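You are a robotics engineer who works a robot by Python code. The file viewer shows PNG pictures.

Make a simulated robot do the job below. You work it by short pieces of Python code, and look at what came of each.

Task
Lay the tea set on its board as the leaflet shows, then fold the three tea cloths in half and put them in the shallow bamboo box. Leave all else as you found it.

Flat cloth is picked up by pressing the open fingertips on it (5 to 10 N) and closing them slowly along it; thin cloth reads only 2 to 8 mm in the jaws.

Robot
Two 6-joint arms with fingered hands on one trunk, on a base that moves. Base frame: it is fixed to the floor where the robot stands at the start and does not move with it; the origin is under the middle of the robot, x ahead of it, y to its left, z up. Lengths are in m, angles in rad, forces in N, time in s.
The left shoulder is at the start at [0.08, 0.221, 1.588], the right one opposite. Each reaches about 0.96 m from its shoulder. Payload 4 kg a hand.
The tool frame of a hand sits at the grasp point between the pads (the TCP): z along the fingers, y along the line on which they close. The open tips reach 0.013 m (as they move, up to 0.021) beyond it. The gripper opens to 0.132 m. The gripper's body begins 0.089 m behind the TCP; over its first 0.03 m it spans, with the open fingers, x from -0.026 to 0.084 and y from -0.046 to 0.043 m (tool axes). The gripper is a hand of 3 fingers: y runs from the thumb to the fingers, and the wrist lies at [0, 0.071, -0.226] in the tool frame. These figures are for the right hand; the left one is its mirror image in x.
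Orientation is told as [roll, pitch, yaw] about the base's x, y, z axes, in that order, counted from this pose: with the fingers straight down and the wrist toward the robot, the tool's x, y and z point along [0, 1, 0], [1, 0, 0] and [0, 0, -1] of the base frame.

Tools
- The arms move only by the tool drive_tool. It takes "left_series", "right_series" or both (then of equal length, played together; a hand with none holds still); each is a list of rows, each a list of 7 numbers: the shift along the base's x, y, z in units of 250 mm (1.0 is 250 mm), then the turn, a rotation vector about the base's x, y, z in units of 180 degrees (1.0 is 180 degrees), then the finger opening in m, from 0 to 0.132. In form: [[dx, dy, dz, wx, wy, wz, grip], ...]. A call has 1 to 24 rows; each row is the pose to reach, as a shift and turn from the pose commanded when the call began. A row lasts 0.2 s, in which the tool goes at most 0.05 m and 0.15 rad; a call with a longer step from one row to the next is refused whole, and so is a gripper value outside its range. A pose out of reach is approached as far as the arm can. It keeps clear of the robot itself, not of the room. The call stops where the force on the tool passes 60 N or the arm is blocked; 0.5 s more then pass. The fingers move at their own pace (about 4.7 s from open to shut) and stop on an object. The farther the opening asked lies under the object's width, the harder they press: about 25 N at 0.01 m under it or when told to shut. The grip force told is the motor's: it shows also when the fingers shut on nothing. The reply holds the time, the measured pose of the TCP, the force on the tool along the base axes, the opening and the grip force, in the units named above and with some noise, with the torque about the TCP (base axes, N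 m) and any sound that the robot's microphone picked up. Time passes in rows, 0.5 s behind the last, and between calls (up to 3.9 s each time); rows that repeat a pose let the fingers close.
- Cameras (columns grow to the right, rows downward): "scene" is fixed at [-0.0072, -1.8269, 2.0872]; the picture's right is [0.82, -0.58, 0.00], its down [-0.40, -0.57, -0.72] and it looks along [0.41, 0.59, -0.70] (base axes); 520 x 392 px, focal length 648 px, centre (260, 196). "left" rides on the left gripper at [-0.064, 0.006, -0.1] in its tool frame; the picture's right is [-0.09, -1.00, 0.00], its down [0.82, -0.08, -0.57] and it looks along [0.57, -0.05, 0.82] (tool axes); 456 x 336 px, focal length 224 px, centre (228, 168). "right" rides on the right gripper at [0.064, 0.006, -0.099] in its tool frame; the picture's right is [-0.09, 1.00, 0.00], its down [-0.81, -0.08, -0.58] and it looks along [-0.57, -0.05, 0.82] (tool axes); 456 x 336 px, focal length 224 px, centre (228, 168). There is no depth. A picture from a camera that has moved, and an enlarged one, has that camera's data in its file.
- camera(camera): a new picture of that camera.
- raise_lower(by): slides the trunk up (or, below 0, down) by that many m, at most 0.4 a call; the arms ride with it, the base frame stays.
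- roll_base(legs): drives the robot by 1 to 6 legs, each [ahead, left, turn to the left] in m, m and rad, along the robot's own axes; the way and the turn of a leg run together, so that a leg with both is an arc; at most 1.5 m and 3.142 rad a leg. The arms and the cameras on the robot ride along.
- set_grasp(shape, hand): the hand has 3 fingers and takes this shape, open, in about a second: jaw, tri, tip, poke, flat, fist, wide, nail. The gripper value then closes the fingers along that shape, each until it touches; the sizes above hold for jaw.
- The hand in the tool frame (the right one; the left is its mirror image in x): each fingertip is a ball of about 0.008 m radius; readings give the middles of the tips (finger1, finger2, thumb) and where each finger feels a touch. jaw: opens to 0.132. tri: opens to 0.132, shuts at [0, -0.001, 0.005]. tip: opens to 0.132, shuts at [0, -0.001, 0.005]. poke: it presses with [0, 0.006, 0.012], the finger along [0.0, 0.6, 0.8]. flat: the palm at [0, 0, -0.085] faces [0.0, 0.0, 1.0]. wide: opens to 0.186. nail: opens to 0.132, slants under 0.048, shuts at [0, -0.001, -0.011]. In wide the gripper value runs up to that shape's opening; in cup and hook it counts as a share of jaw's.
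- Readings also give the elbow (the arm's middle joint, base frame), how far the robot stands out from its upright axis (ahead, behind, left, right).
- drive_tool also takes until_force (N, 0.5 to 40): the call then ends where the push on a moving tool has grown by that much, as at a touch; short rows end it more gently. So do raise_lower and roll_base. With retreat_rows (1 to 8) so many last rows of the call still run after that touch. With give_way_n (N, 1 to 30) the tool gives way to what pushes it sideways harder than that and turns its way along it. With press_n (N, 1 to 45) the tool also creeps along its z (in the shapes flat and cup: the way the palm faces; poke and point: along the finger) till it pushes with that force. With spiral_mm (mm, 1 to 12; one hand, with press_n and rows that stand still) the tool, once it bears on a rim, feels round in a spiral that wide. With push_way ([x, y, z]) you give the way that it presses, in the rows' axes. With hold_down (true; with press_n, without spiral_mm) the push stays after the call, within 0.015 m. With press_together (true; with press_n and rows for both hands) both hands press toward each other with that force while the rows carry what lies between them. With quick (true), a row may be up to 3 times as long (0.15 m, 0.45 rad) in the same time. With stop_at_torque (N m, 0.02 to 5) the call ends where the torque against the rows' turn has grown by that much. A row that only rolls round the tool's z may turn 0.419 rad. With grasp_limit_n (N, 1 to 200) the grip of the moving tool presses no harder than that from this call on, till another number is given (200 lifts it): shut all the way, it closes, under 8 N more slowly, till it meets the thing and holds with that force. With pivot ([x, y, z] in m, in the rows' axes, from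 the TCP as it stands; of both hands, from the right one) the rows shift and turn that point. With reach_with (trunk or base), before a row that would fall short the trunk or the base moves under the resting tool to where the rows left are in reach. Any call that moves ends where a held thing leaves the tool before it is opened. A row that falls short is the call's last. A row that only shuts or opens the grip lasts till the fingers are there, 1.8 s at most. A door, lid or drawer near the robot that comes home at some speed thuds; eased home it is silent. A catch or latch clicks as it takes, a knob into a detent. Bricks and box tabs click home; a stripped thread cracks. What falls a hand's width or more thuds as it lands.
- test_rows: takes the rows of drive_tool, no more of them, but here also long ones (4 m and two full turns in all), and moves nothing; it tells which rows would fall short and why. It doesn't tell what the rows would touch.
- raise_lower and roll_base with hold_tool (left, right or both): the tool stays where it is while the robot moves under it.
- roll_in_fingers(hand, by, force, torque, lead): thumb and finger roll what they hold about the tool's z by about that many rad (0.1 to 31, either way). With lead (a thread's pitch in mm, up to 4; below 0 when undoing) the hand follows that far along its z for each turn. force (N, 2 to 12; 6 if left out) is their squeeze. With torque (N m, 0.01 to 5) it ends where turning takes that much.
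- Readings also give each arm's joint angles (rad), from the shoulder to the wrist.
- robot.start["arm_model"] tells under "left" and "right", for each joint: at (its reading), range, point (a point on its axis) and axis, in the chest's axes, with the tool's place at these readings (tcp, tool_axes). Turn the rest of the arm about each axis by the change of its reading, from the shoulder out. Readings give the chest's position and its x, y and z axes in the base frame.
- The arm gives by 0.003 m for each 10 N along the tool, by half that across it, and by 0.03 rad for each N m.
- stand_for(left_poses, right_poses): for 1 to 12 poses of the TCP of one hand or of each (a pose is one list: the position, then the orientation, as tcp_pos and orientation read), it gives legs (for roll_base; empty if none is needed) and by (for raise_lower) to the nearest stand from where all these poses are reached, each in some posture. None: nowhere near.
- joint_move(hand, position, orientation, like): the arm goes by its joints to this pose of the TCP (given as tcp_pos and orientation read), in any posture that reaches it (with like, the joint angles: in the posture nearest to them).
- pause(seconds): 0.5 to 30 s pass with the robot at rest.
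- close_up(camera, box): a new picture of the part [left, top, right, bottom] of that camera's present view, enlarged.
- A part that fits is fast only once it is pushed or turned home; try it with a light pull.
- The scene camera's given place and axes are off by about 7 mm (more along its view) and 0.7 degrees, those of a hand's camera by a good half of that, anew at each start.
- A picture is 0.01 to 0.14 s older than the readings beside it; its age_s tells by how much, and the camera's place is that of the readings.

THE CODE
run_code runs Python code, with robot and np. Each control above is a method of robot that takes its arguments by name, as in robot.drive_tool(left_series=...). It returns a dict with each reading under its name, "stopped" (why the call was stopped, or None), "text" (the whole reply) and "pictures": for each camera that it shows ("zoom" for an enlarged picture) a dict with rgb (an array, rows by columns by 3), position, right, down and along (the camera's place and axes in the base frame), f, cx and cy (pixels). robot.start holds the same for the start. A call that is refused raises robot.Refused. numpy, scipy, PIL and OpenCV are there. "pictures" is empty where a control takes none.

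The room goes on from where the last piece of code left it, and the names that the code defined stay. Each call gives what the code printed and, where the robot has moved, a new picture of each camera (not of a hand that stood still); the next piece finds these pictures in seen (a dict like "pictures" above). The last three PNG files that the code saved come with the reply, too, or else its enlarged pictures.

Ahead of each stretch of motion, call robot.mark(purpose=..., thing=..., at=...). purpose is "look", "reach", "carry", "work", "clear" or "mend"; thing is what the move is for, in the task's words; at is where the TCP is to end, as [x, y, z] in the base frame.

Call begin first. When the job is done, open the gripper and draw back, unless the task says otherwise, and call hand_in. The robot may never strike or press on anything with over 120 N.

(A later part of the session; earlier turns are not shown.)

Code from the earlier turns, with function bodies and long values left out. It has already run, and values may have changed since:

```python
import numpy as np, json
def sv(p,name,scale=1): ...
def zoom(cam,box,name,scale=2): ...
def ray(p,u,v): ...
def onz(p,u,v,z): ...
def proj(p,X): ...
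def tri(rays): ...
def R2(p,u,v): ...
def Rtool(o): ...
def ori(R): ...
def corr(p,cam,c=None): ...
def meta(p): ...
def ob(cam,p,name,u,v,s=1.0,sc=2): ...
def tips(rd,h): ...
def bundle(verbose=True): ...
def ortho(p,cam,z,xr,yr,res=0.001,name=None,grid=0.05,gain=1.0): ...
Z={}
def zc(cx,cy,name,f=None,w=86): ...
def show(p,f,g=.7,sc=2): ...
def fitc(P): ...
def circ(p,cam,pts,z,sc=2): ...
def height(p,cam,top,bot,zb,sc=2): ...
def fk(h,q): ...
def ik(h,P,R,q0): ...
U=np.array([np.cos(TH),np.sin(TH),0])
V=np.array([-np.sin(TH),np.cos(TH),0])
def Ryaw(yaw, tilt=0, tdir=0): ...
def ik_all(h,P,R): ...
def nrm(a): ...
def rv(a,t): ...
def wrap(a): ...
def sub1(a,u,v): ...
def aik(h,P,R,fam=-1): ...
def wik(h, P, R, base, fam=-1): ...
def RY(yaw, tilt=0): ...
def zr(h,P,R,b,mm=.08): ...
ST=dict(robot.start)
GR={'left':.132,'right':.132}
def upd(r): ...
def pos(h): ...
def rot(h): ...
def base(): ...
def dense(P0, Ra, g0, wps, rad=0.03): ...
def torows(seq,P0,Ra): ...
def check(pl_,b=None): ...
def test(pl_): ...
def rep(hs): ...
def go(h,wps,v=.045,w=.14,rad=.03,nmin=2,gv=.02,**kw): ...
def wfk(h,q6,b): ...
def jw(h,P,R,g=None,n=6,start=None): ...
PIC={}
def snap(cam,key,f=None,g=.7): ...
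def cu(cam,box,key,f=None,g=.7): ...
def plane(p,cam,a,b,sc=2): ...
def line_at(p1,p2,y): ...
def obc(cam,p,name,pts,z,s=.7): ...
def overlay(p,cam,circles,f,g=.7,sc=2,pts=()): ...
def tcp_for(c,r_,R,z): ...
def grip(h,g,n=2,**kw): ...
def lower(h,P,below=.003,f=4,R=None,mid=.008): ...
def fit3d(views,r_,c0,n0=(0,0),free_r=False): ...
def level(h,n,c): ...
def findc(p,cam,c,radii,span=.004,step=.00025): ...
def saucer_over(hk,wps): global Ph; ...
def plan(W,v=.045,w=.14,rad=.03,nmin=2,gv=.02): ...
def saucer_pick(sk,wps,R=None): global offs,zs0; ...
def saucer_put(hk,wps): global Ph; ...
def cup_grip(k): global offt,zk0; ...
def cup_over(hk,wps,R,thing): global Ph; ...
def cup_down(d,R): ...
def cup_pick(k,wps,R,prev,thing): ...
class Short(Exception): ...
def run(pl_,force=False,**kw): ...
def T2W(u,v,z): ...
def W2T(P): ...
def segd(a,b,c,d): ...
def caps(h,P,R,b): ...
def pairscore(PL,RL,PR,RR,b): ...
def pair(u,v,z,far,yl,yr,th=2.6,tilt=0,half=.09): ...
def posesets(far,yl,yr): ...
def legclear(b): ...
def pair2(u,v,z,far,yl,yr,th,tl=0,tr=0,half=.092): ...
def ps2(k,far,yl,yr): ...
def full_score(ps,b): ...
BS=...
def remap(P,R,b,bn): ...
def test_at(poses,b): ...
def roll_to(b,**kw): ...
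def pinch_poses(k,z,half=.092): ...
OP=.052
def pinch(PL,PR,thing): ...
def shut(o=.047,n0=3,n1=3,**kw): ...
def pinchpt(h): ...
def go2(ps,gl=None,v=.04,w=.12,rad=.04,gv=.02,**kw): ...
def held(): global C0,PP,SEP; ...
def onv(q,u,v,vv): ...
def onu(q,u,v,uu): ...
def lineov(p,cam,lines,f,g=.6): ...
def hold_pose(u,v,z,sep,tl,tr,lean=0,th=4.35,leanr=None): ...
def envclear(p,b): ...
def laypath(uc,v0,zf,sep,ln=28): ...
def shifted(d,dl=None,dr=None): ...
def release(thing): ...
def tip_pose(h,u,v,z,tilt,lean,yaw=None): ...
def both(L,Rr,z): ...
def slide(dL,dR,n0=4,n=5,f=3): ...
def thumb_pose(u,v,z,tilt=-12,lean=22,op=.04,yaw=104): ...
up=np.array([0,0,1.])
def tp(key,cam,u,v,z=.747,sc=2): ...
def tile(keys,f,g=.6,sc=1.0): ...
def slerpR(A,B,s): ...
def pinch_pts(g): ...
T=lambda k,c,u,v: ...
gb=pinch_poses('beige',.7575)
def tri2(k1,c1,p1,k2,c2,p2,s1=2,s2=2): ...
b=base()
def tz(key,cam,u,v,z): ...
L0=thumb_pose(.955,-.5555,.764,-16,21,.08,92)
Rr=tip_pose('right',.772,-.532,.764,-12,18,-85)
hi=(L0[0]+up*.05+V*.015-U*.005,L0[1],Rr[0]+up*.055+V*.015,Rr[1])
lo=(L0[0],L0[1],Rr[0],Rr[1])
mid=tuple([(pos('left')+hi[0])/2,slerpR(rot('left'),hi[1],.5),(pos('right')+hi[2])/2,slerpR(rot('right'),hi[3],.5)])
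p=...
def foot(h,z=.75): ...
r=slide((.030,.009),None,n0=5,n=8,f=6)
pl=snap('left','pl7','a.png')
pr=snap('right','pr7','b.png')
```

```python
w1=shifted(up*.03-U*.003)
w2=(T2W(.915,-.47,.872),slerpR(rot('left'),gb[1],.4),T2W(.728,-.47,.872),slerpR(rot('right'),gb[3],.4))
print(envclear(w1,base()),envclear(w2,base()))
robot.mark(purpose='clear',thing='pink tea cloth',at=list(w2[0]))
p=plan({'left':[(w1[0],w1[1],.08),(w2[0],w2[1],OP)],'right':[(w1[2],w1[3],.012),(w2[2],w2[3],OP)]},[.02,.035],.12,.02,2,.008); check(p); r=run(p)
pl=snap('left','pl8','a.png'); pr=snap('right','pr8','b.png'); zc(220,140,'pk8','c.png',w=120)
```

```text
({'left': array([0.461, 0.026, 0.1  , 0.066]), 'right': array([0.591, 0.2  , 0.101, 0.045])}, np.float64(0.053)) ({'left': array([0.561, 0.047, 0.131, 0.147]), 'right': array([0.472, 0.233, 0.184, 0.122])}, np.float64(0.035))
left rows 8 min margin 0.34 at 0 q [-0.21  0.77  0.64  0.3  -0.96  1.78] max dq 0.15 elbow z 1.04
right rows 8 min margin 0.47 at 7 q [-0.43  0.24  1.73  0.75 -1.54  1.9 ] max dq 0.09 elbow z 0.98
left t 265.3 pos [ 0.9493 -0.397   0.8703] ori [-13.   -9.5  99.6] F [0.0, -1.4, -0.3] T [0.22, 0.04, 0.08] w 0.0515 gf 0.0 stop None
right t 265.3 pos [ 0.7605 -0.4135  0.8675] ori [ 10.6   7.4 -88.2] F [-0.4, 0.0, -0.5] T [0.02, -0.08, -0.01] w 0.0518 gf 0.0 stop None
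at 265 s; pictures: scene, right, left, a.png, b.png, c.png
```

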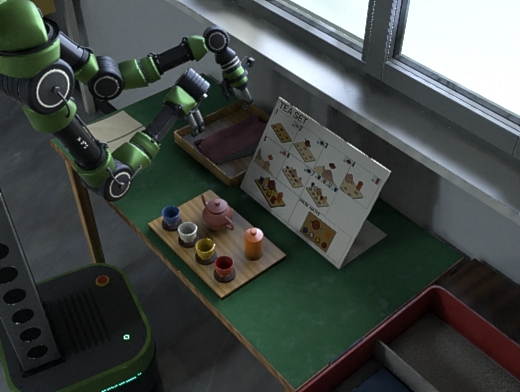

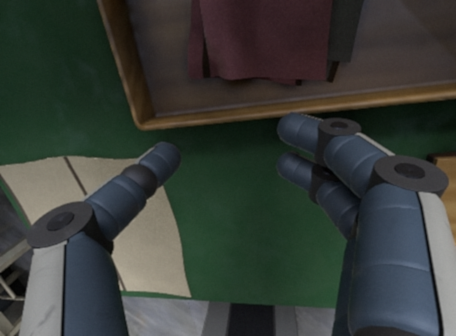

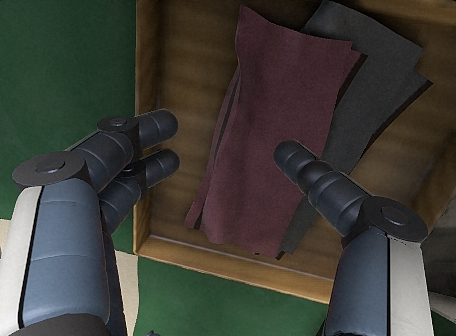

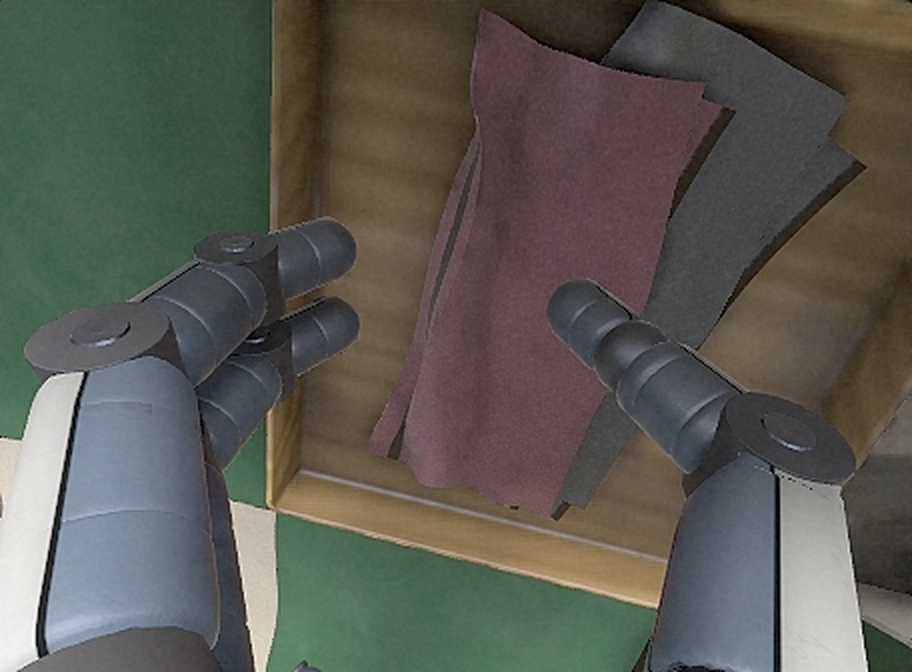

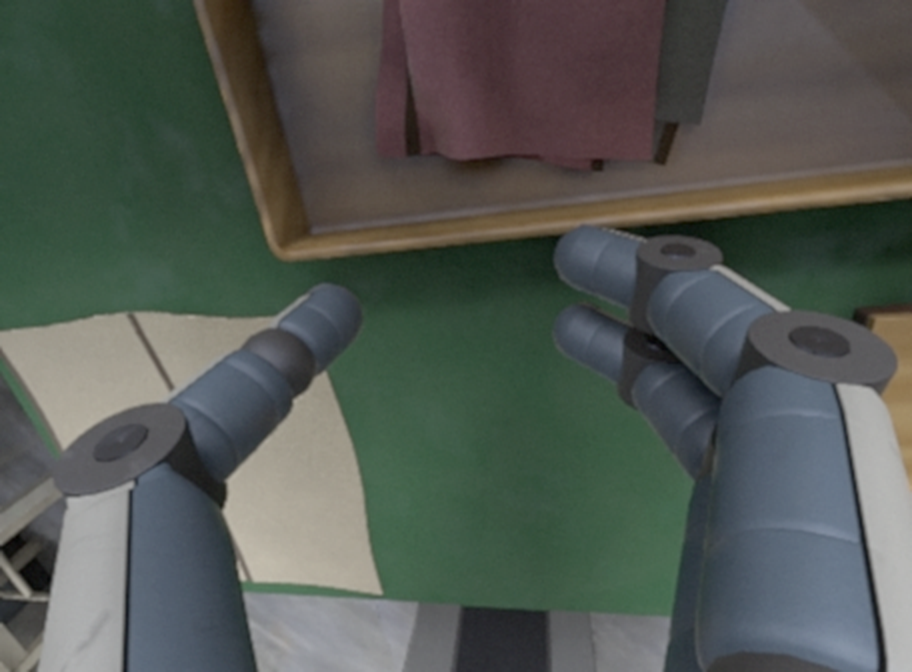

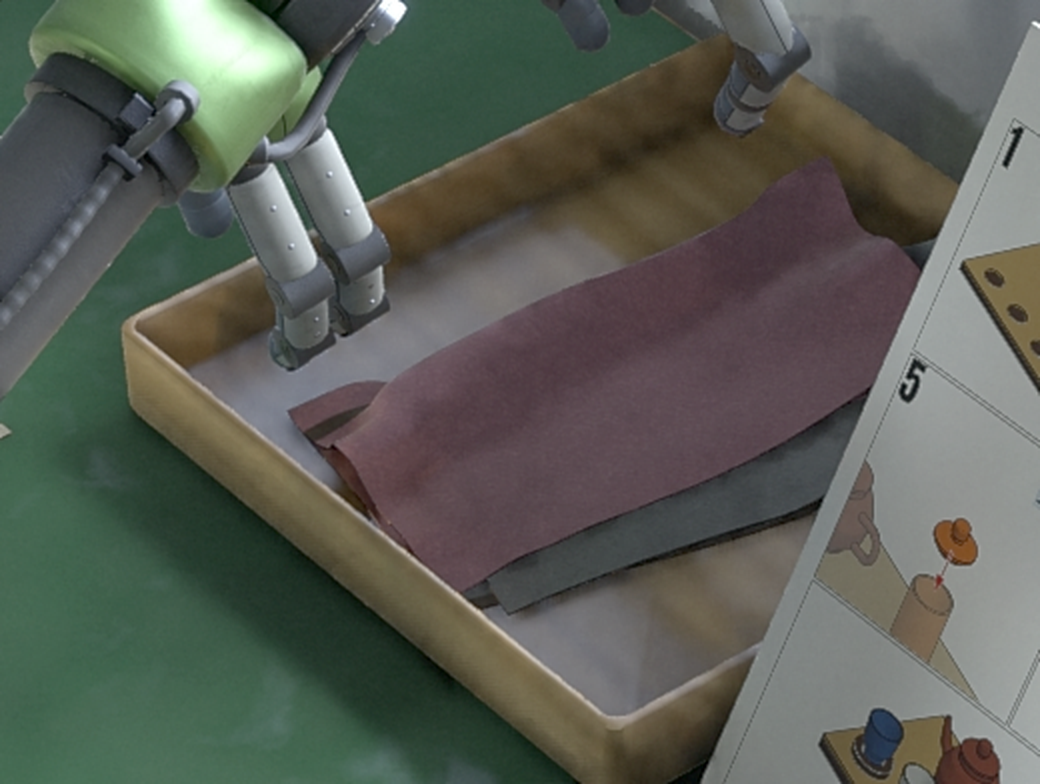

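```python
print('pink far',tp('pl8','left',705,82,.752),tp('pl8','left',736,111,.750),'near',tp('pr8','right',654,160,.751),tp('pr8','right',603,170,.749))
print('grey far',tp('pl8','left',847,97,.748),tp('pl8','left',867,167,.747),'near',tp('pr8','right',703,123,.748),tp('pr8','right',665,165,.747))
print('fold near',tri2('pl8','left',(368,453),'pr8','right',(381,155)))
print('ridge near',tri2('pl8','left',(430,486),'pr8','right',(465,161)))
print('fold far',tri2('pl8','left',(483,9),'pk8','scene',(826,157),2,1040/np.asarray(Z['pk8']['rgb']).shape[1]))
ortho(PIC['pl8'],'left',.752,(.72,1.10),(-.62,-.28),res=.0005,name='a.png',grid=.05,gain=1.6)
bb=BS['beige']
gbh=pinch_poses('beige',.778)
print(W2T(gb[0]),W2T(gb[2]),envclear(gb,bb),envclear(gbh,bb))
```

```text
pink far [ 0.9987 -0.5456  0.752 ] [ 0.9906 -0.5627  0.75  ] near [ 0.7471 -0.545   0.751 ] [ 0.7454 -0.5235  0.749 ]
grey far [ 1.003  -0.6043  0.748 ] [ 0.9789 -0.6255  0.747 ] near [ 0.7592 -0.565   0.748 ] [ 0.7439 -0.5507  0.747 ]
fold near (array([ 0.7654, -0.4205,  0.7501]), np.float64(0.0003))
ridge near (array([ 0.758 , -0.4633,  0.7582]), np.float64(0.0025))
fold far (array([ 1.0053, -0.4491,  0.771 ]), np.float64(0.0023))
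[ 0.6583 -0.2296  0.7575] [ 0.4744 -0.2257  0.7575] ({'left': array([0.648, 0.297, 0.405, 0.106]), 'right': array([0.721, 0.476, 0.467, 0.22 ])}, np.float64(0.051)) ({'left': array([0.599, 0.291, 0.408, 0.113]), 'right': array([0.672, 0.472, 0.475, 0.228])}, np.float64(0.045))
at 265 s; pictures: a.png
```

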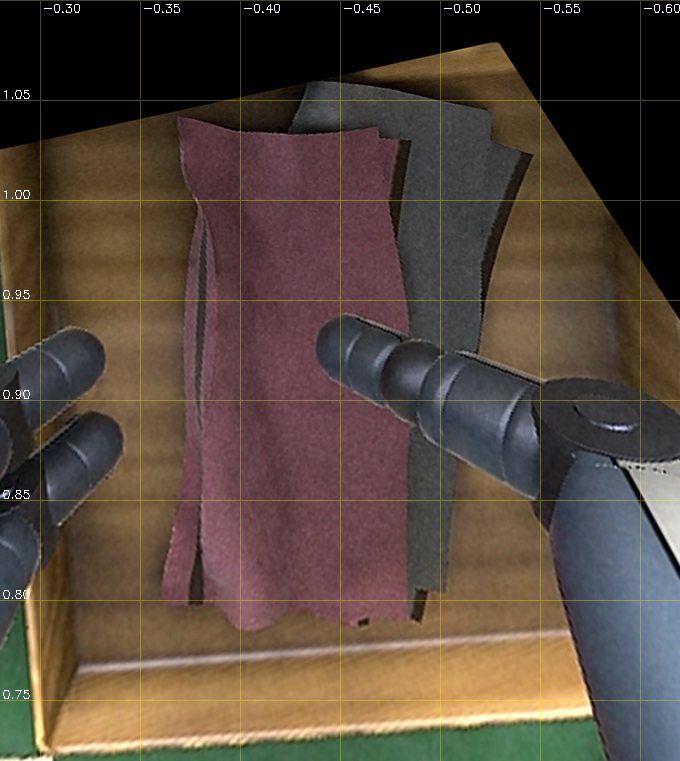

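```python
robot.mark(purpose='reach',thing='beige tea cloth',at=list(gb[0]))
r=roll_to(BS['beige'])
gbh=(gbh[0]+V*.007,gbh[1],gbh[2],gbh[3])
r=go2([gbh],[OP],v=.03)
pl=snap('left','bl0'); pr=snap('right','br0')
overlay(pl,'left',[],'a.png',pts=pinch_pts(gbh)); overlay(pr,'right',[],'b.png',pts=pinch_pts(gbh))
```

```text
base [ 0.0116 -0.2491 -0.157   1.3373] wanted [ 0.01   -0.25   -0.1571  1.337 ] None
left t 268.0 pos [ 0.7209 -0.2373  0.8697] ori [-13.   -9.6  99.5] F [0.0, -1.1, 0.4] T [0.16, 0.05, 0.06] w 0.0518 gf 0.1 stop None
right t 268.0 pos [ 0.5314 -0.2536  0.8671] ori [ 10.5   7.4 -88.3] F [-0.8, 0.2, 0.2] T [-0.05, -0.11, -0.04] w 0.0518 gf 0.0 stop None
left rows 6 min margin 0.57 at 0 q [-0.13  0.53  1.31  0.42 -1.44  1.97] max dq 0.06 elbow z 1.01
right rows 6 min margin 0.50 at 0 q [-0.46  0.23  1.71  0.72 -1.51  1.93] max dq 0.06 elbow z 0.98
left t 269.8 pos [ 0.6732 -0.1716  0.7786] ori [  0.1   0.2 102.9] F [0.4, -0.6, 0.7] T [0.1, 0.07, 0.01] w 0.0518 gf 0.1 stop None
right t 269.8 pos [ 0.4898 -0.1888  0.7779] ori [  0.2  -0.2 -96.7] F [-0.2, 0.0, 0.3] T [-0.02, -0.04, 0.02] w 0.0518 gf 0.0 stop None
at 270 s; pictures: scene, right, left, a.png, b.png
```

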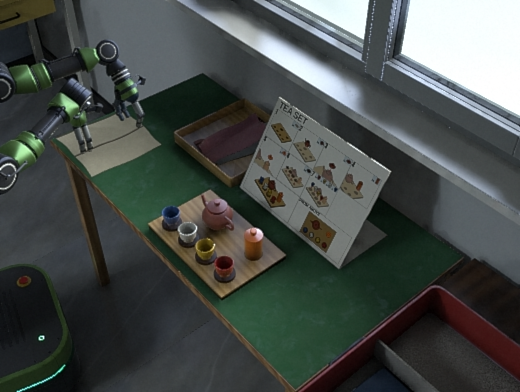

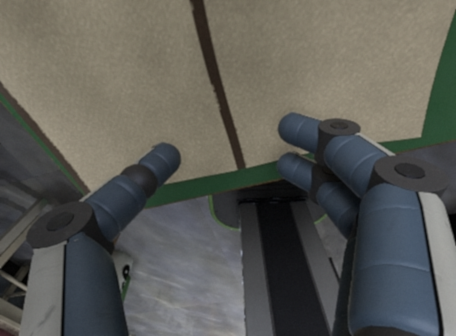

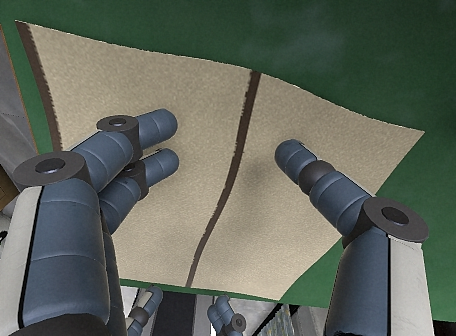

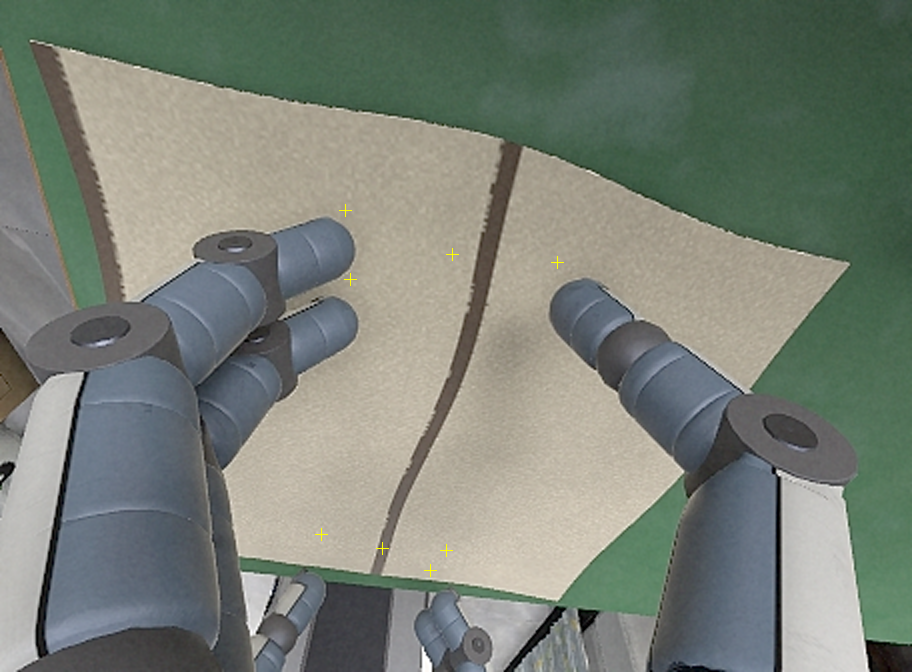

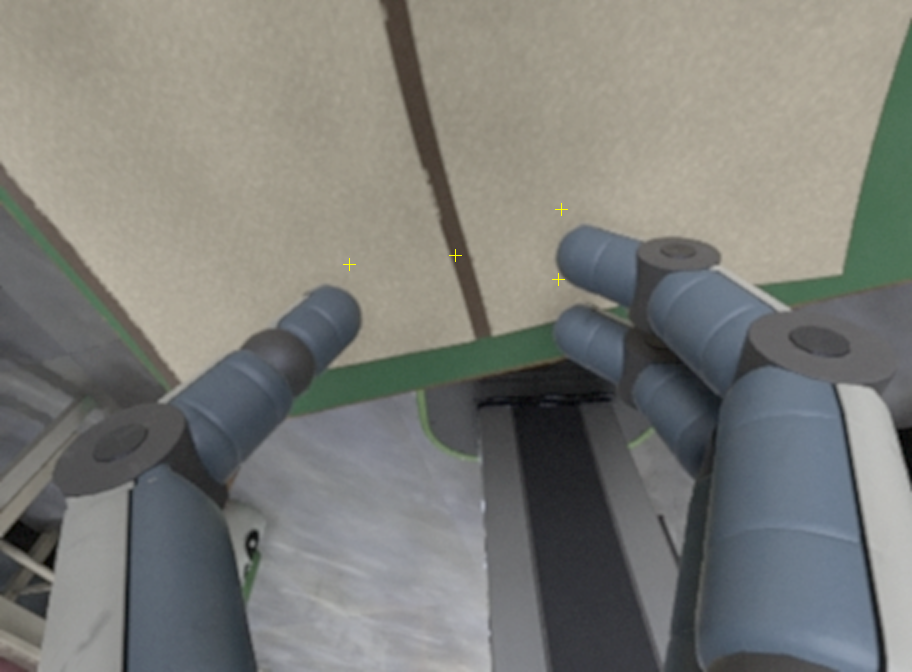

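```python
gb2=(gb[0]+V*.007,gb[1],gb[2],gb[3])
robot.mark(purpose='reach',thing='beige tea cloth',at=list(gb2[0]))
r=go2([gb2],[OP],v=.012)
robot.mark(purpose='work',thing='beige tea cloth',at=list(gb2[0]))
r=shut(OP,5,3)
held()
pl=snap('left','bl1','a.png'); pr=snap('right','br1','b.png'); zc(115,130,'bg1','c.png',w=130)
```

```text
left rows 3 min margin 0.60 at 0 q [ 0.04  0.43  1.2   0.66 -1.4   1.88] max dq 0.02 elbow z 1.01
right rows 3 min margin 0.69 at 0 q [-0.63  0.26  1.45  0.58 -1.32  2.13] max dq 0.02 elbow z 0.99
left t 271.4 pos [ 0.6734 -0.1719  0.757 ] ori [ -0.2  -0.2 103.4] F [0.2, 0.0, 0.6] T [0.0, 0.01, 0.02] w 0.0518 gf 0.0 stop None
right t 271.4 pos [ 0.4898 -0.1886  0.758 ] ori [ -0.2   0.1 -97.2] F [-0.1, 0.0, 0.3] T [-0.02, -0.02, 0.0] w 0.0518 gf 0.0 stop None
left t 276.1 pos [ 0.6729 -0.1724  0.753 ] ori [ -0.4  -0.3 103.4] F [-0.1, 1.3, 6.1] T [0.11, 0.09, 0.03] w 0.0115 gf 24.9 stop None
right t 276.1 pos [ 0.4907 -0.1884  0.7534] ori [ -0.1   0.  -97.2] F [0.4, -0.5, 6.0] T [-0.14, 0.02, 0.02] w 0.0093 gf 24.7 stop None
['left_mean force: [-0.11, 0.23, 5.94]', 'left_fingertips: [[-0.0122, 0.0239, 0.0044], [0.0115, 0.0215, 0.0034], [0.0003, 0.009, -0.0017]]', 'right_mean force: [-0.67, -0.77, 5.78]', 'right_fingertips: [[0.0119, 0.0214, 0.0039], [-0.0118, 0.0235, 0.004], [0.0001, 0.0114, -0.0028]]']
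sep 0.18692429137728117 [ 0.5636 -0.2245  0.7524] [ 0.6554 -0.2073  0.752 ] [ 0.4717 -0.2417  0.7528]
at 276 s; pictures: scene, right, left, a.png, b.png, c.png
```

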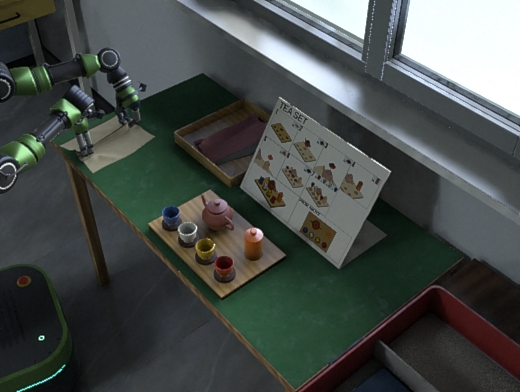

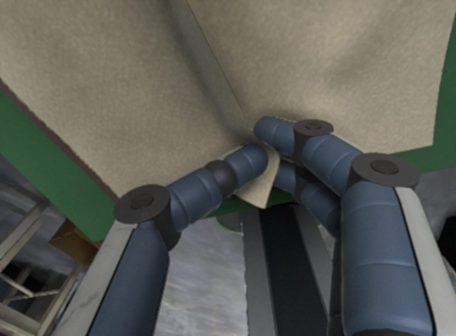

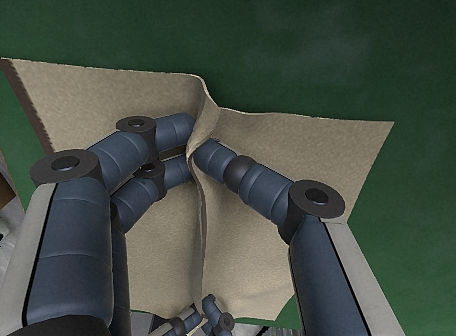

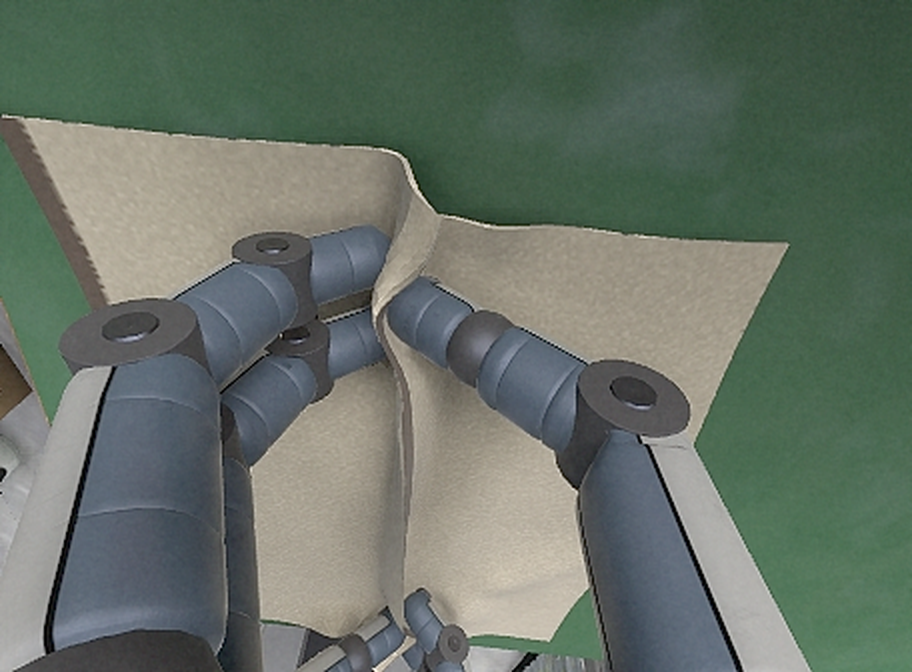

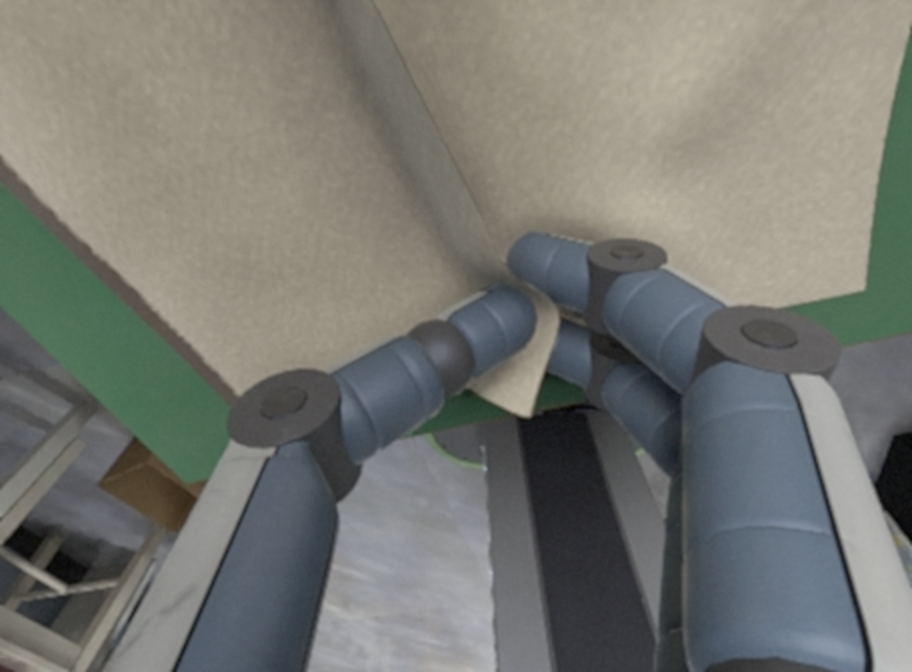

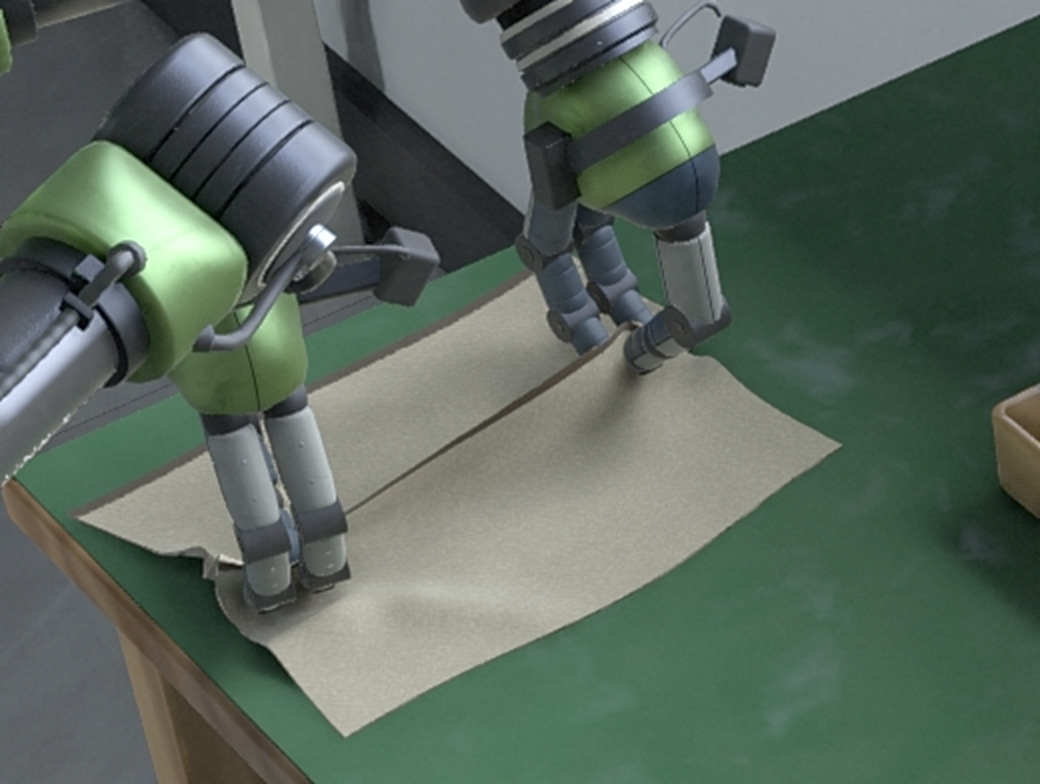

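```python
print('far: left edge',T('bl1','left',0,117),T('bl1','left',45,215),T('bl1','left',90,305),'right edge',T('bl1','left',789,243),T('bl1','left',745,330),T('bl1','left',698,435),T('bl1','left',550,639))
print('near: left edge',T('br1','right',0,182),T('br1','right',110,290),T('br1','right',228,402),'right edge',T('br1','right',866,290),T('br1','right',878,190),T('br1','right',900,80))
s=1040/np.asarray(Z['bg1']['rgb']).shape[1]
for n,(x,y) in dict(NL=(72,517),NR=(345,737),FR=(842,445)).items(): print(n,W2T(onz(corr(Z['bg1'],'scene'),x/s,y/s,.7425)).round(4))
for h in ('left','right'): print(h,np.round([W2T(t) for t in tips(ST,h)],4))
```

```text
far: left edge [ 0.6775 -0.1141] [ 0.6551 -0.1177] [ 0.629 -0.123] right edge [ 0.6943 -0.3054] [ 0.6671 -0.3109] [ 0.6231 -0.3221] [ 0.4493 -0.3324]
near: left edge [ 0.5367 -0.1287] [ 0.5041 -0.1326] [ 0.4568 -0.1396] right edge [ 0.4425 -0.3354] [ 0.4725 -0.3323] [ 0.4972 -0.3314]
NL [ 0.4253 -0.1429  0.7425]
NR [ 0.4421 -0.334   0.7425]
FR [ 0.6911 -0.3059  0.7425]
left [[ 0.6662 -0.1974  0.7488]
 [ 0.6432 -0.2035  0.7496]
 [ 0.6562 -0.2141  0.7547]]
right [[ 0.4824 -0.2484  0.7495]
 [ 0.4587 -0.2457  0.7494]
 [ 0.4728 -0.2363  0.7562]]
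at 276 s; pictures: none, as the robot has not moved
```

```python
b=base(); SEP0=SEP-.005
p1=shifted(up*.03)
p2=hold_pose(.568,-.23,.85,SEP0,5,3,6,th=9); p3=hold_pose(.60,-.29,.925,SEP0,11,8,17,th=5)
hov=hold_pose(.873,-.575,.925,SEP0,14,12,28); dB=np.array([BS['box'][0]-b[0],BS['box'][1]-b[1],0])
p4=(hov[0]-dB,hov[1],hov[2]-dB,hov[3])
for w in [p2,p3,p4]: print(envclear(w,b))
print(envclear(hov,BS['box']))
robot.mark(purpose='carry',thing='beige tea cloth',at=list(hov[0]))
r=go2([p1,p2,p3,p4],v=[.015,.025,.028,.03],w=.09,rad=.03)
if min(ST['left_opening'] if 'left_opening' in ST else 1, ST['right_opening'] if 'right_opening' in ST else 1)>.003 and not r['stopped']:
    r=roll_to(BS['box'])
pl=snap('left','bl2','a.png'); pr=snap('right','br2','b.png'); zc(225,135,'bg2','c.png',w=140)
```

```text
({'left': array([0.586, 0.291, 0.418, 0.156]), 'right': array([0.513, 0.472, 0.512, 0.282])}, np.float64(0.017))
({'left': array([0.649, 0.285, 0.374, 0.2  ]), 'right': array([0.444, 0.465, 0.488, 0.294])}, np.float64(0.013))
({'left': array([0.977, 0.253, 0.266, 0.165]), 'right': array([0.566, 0.434, 0.389, 0.24 ])}, np.float64(0.028))
({'left': array([0.976, 0.054, 0.055, 0.185]), 'right': array([0.565, 0.219, 0.131, 0.172])}, np.float64(0.028))
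left rows 14 min margin 0.58 at 3 q [ 0.04  0.4   1.38  0.67 -1.43  1.97] max dq 0.10 elbow z 1.00
right rows 14 min margin 0.46 at 8 q [-0.62  0.27  1.85  0.37 -1.55  2.13] max dq 0.06 elbow z 0.98
left t 279.4 pos [ 0.7751 -0.354   0.9277] ori [-26.   17.2  96.8] F [-2.6, 0.2, -0.2] T [-0.07, 0.01, 0.02] w 0.0096 gf 24.9 stop None
right t 279.4 pos [ 0.5953 -0.3368  0.9203] ori [ 29.7  -5.4 -99.9] F [1.0, 0.0, -0.1] T [0.06, -0.04, 0.03] w 0.0074 gf 25.0 stop None
base [ 0.2398 -0.4089 -0.1565  1.3373] wanted [ 0.24   -0.41   -0.1571  1.337 ] None
left t 282.5 pos [ 1.0039 -0.5133  0.9279] ori [-26.   17.2  96.8] F [-3.5, -0.5, -0.1] T [-0.01, -0.09, 0.09] w 0.0096 gf 24.2 stop None
right t 282.5 pos [ 0.8237 -0.4961  0.9202] ori [ 29.7  -5.4 -99.9] F [1.3, -0.3, -0.7] T [0.08, -0.09, 0.05] w 0.0074 gf 25.2 stop None
at 283 s; pictures: scene, right, left, a.png, b.png, c.png
```

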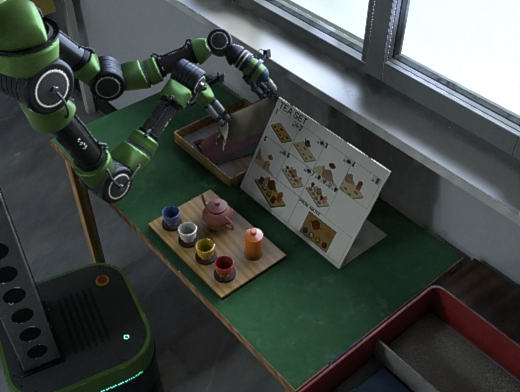

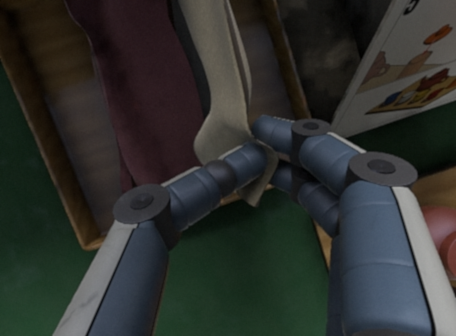

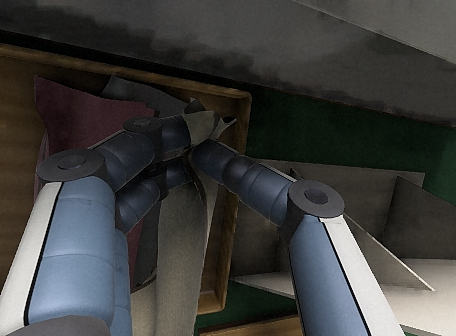

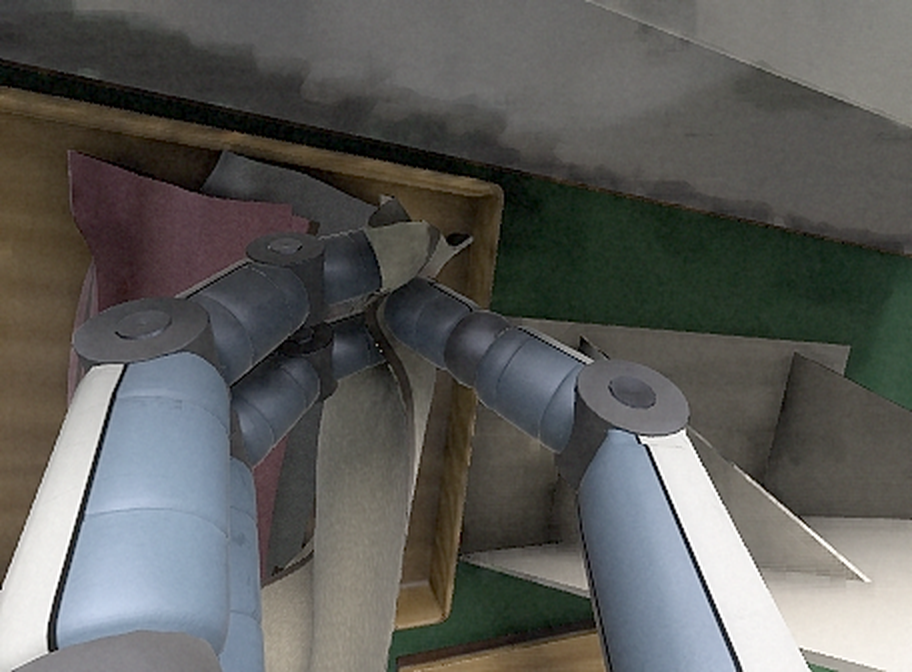

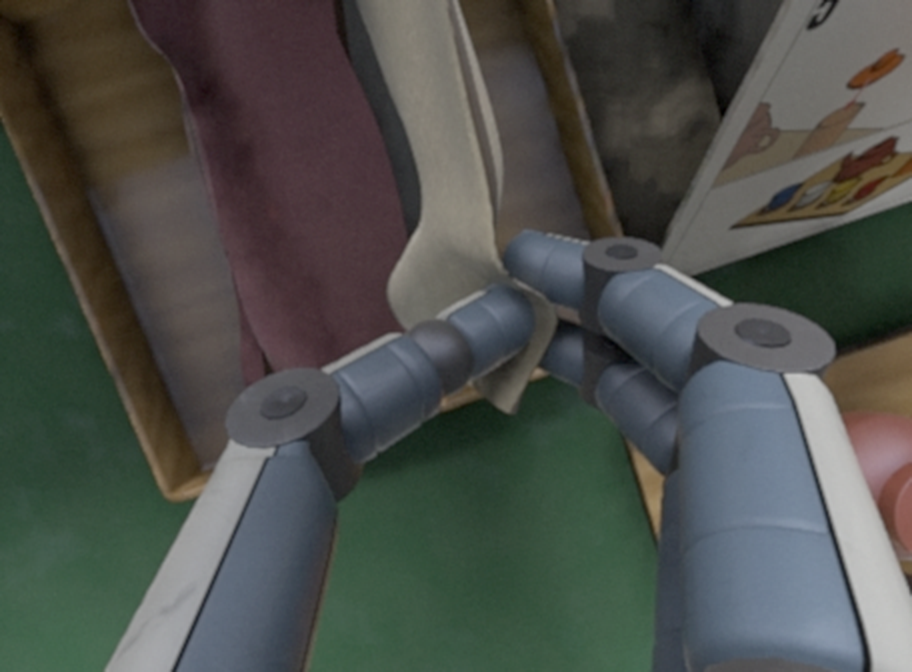

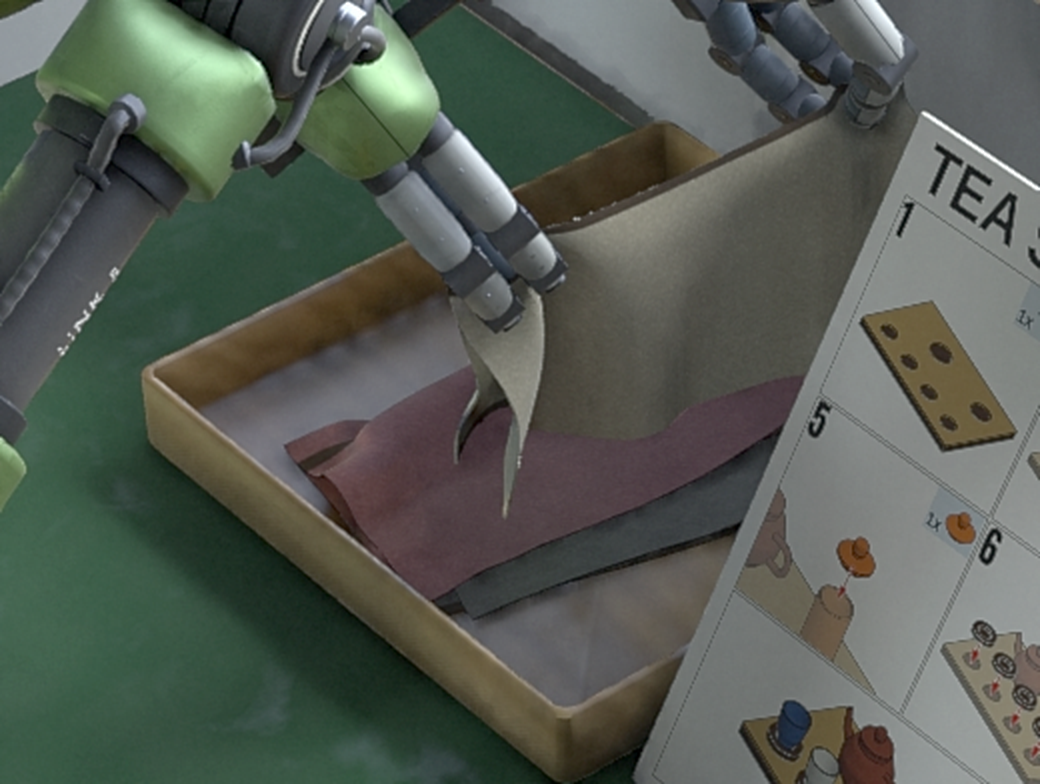

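```python
b=base(); S_=SEP0-.002
lp=[hold_pose(.873,v,z,S_,tl,tr,l) for v,z,tl,tr,l in [(-.562,.872,16,14,28),(-.522,.843,18,15,28),(-.48,.813,20,16,24),(-.447,.793,21,17,19),(-.425,.783,21,17,16)]]
for w in lp: print(W2T(w[0]).round(3),W2T(w[2]).round(3),envclear(w,b))
robot.mark(purpose='carry',thing='beige tea cloth',at=list(lp[-1][0]))
r=go2(lp[:4],v=[.022,.016,.016,.016],w=.08)
pl=snap('left','bl3','a.png'); pr=snap('right','br3','b.png'); zc(220,140,'bg3','c.png',w=120)
```

```text
[ 0.963 -0.577  0.878] [ 0.787 -0.546  0.87 ] ({'left': array([0.888, 0.031, 0.08 , 0.136]), 'right': array([0.716, 0.211, 0.121, 0.119])}, np.float64(0.033))
[ 0.963 -0.537  0.849] [ 0.787 -0.506  0.841] ({'left': array([0.871, 0.03 , 0.124, 0.109]), 'right': array([0.825, 0.211, 0.148, 0.091])}, np.float64(0.033))
[ 0.963 -0.494  0.82 ] [ 0.787 -0.464  0.81 ] ({'left': array([0.78 , 0.031, 0.171, 0.083]), 'right': array([0.866, 0.204, 0.182, 0.063])}, np.float64(0.033))
[ 0.963 -0.461  0.8  ] [ 0.787 -0.431  0.79 ] ({'left': array([0.67 , 0.042, 0.207, 0.048]), 'right': array([0.867, 0.197, 0.212, 0.033])}, np.float64(0.032))
[ 0.964 -0.439  0.79 ] [ 0.787 -0.409  0.78 ] ({'left': array([0.6  , 0.046, 0.23 , 0.029]), 'right': array([0.875, 0.194, 0.233, 0.025])}, np.float64(0.025))
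left rows 13 min margin 0.67 at 12 q [ 0.08  0.53  0.97  1.12 -1.13  1.41] max dq 0.06 elbow z 1.02
right rows 13 min margin 0.60 at 0 q [-0.42  0.21  1.86  0.37 -1.4   1.86] max dq 0.06 elbow z 0.98
left t 285.8 pos [ 0.996  -0.3863  0.8002] ori [-16.7  23.1  97.3] F [-0.6, -0.2, -0.2] T [-0.03, 0.0, 0.0] w 0.0096 gf 25.1 stop None
right t 285.8 pos [ 0.8179 -0.3696  0.7894] ori [  22.2  -12.5 -100.8] F [0.1, -0.7, 0.2] T [0.15, 0.02, 0.06] w 0.0074 gf 25.0 stop None
at 286 s; pictures: scene, right, left, a.png, b.png, c.png
```

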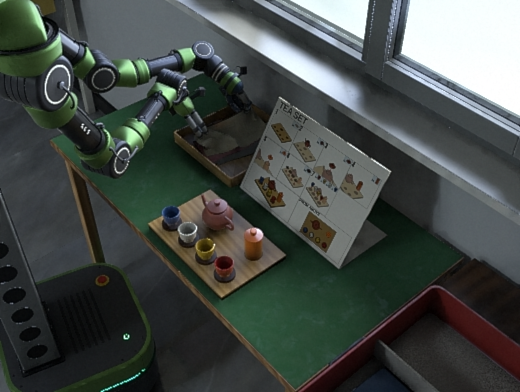

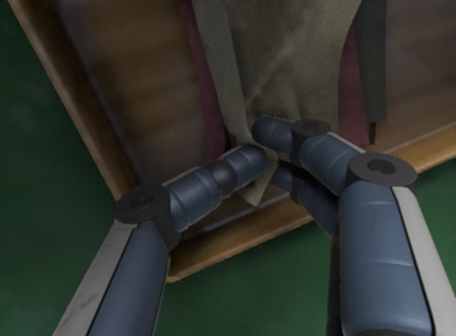

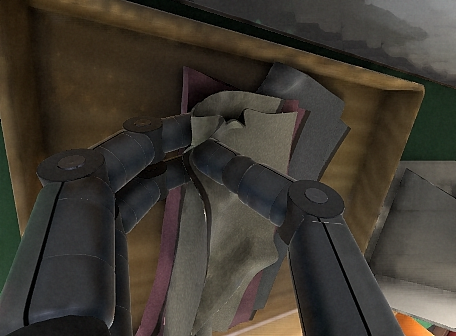

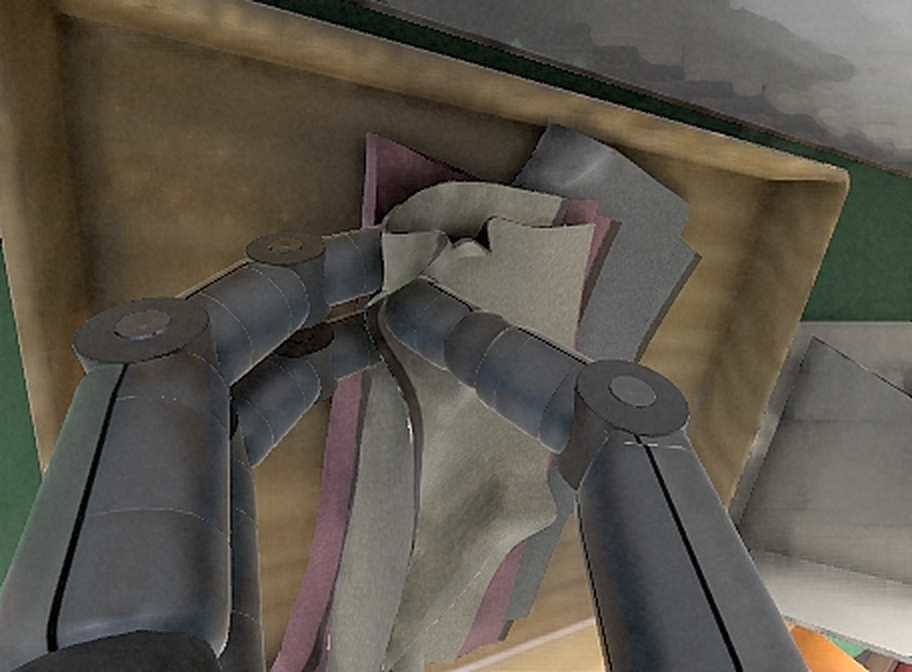

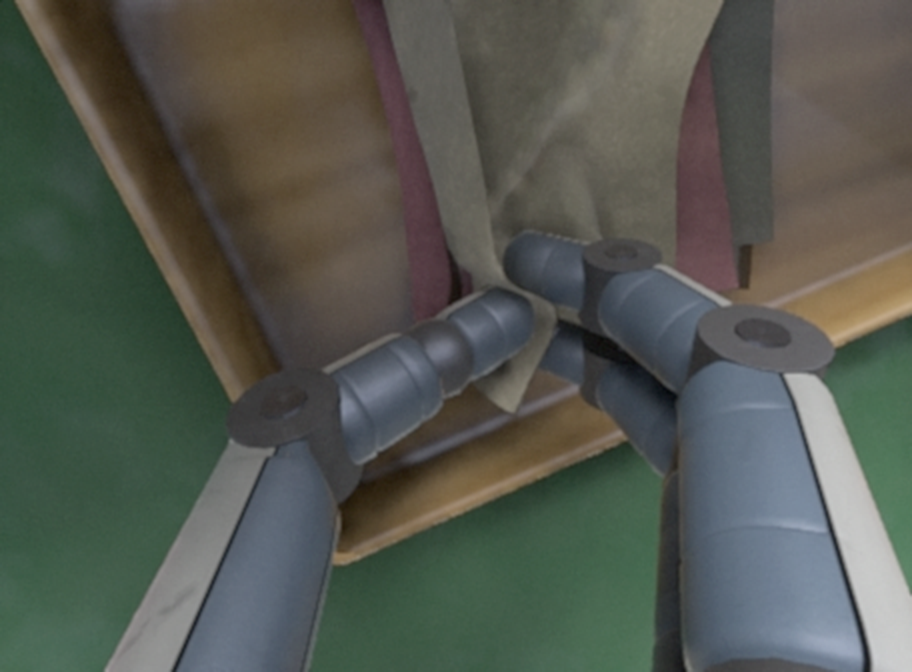

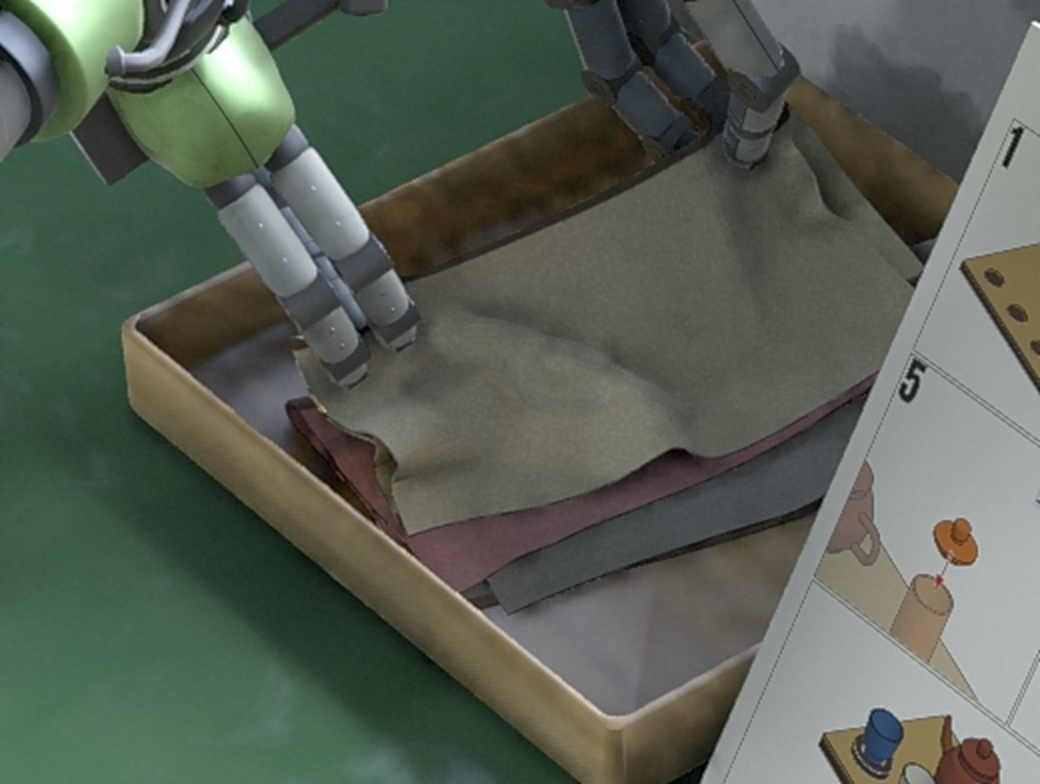

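```python
e=hold_pose(.873,-.421,.781,S_,21,17,16); print(envclear(e,base()))
r=go2([e],v=.01,w=.06)
pl=snap('left','bl4','a.png'); pr=snap('right','br4','b.png'); zc(220,140,'bg4','c.png',w=120)
```

```text
({'left': array([0.597, 0.046, 0.234, 0.026]), 'right': array([0.88 , 0.195, 0.237, 0.025])}, np.float64(0.024))
left rows 5 min margin 0.60 at 4 q [ 0.12  0.56  0.9   1.12 -1.18  1.4 ] max dq 0.02 elbow z 1.03
right rows 5 min margin 0.87 at 0 q [-0.69  0.38  1.32  0.19 -1.14  2.09] max dq 0.03 elbow z 1.00
left t 288.0 pos [ 0.994  -0.3606  0.7876] ori [-13.   22.7  98.8] F [-0.1, -0.4, 0.1] T [0.04, 0.03, -0.05] w 0.0096 gf 24.9 stop None
right t 288.0 pos [ 0.8155 -0.3437  0.7779] ori [  19.1  -13.3 -100.2] F [-0.2, 0.1, 0.3] T [0.02, -0.02, 0.01] w 0.0074 gf 24.9 stop None
at 288 s; pictures: scene, right, left, a.png, b.png, c.png
```

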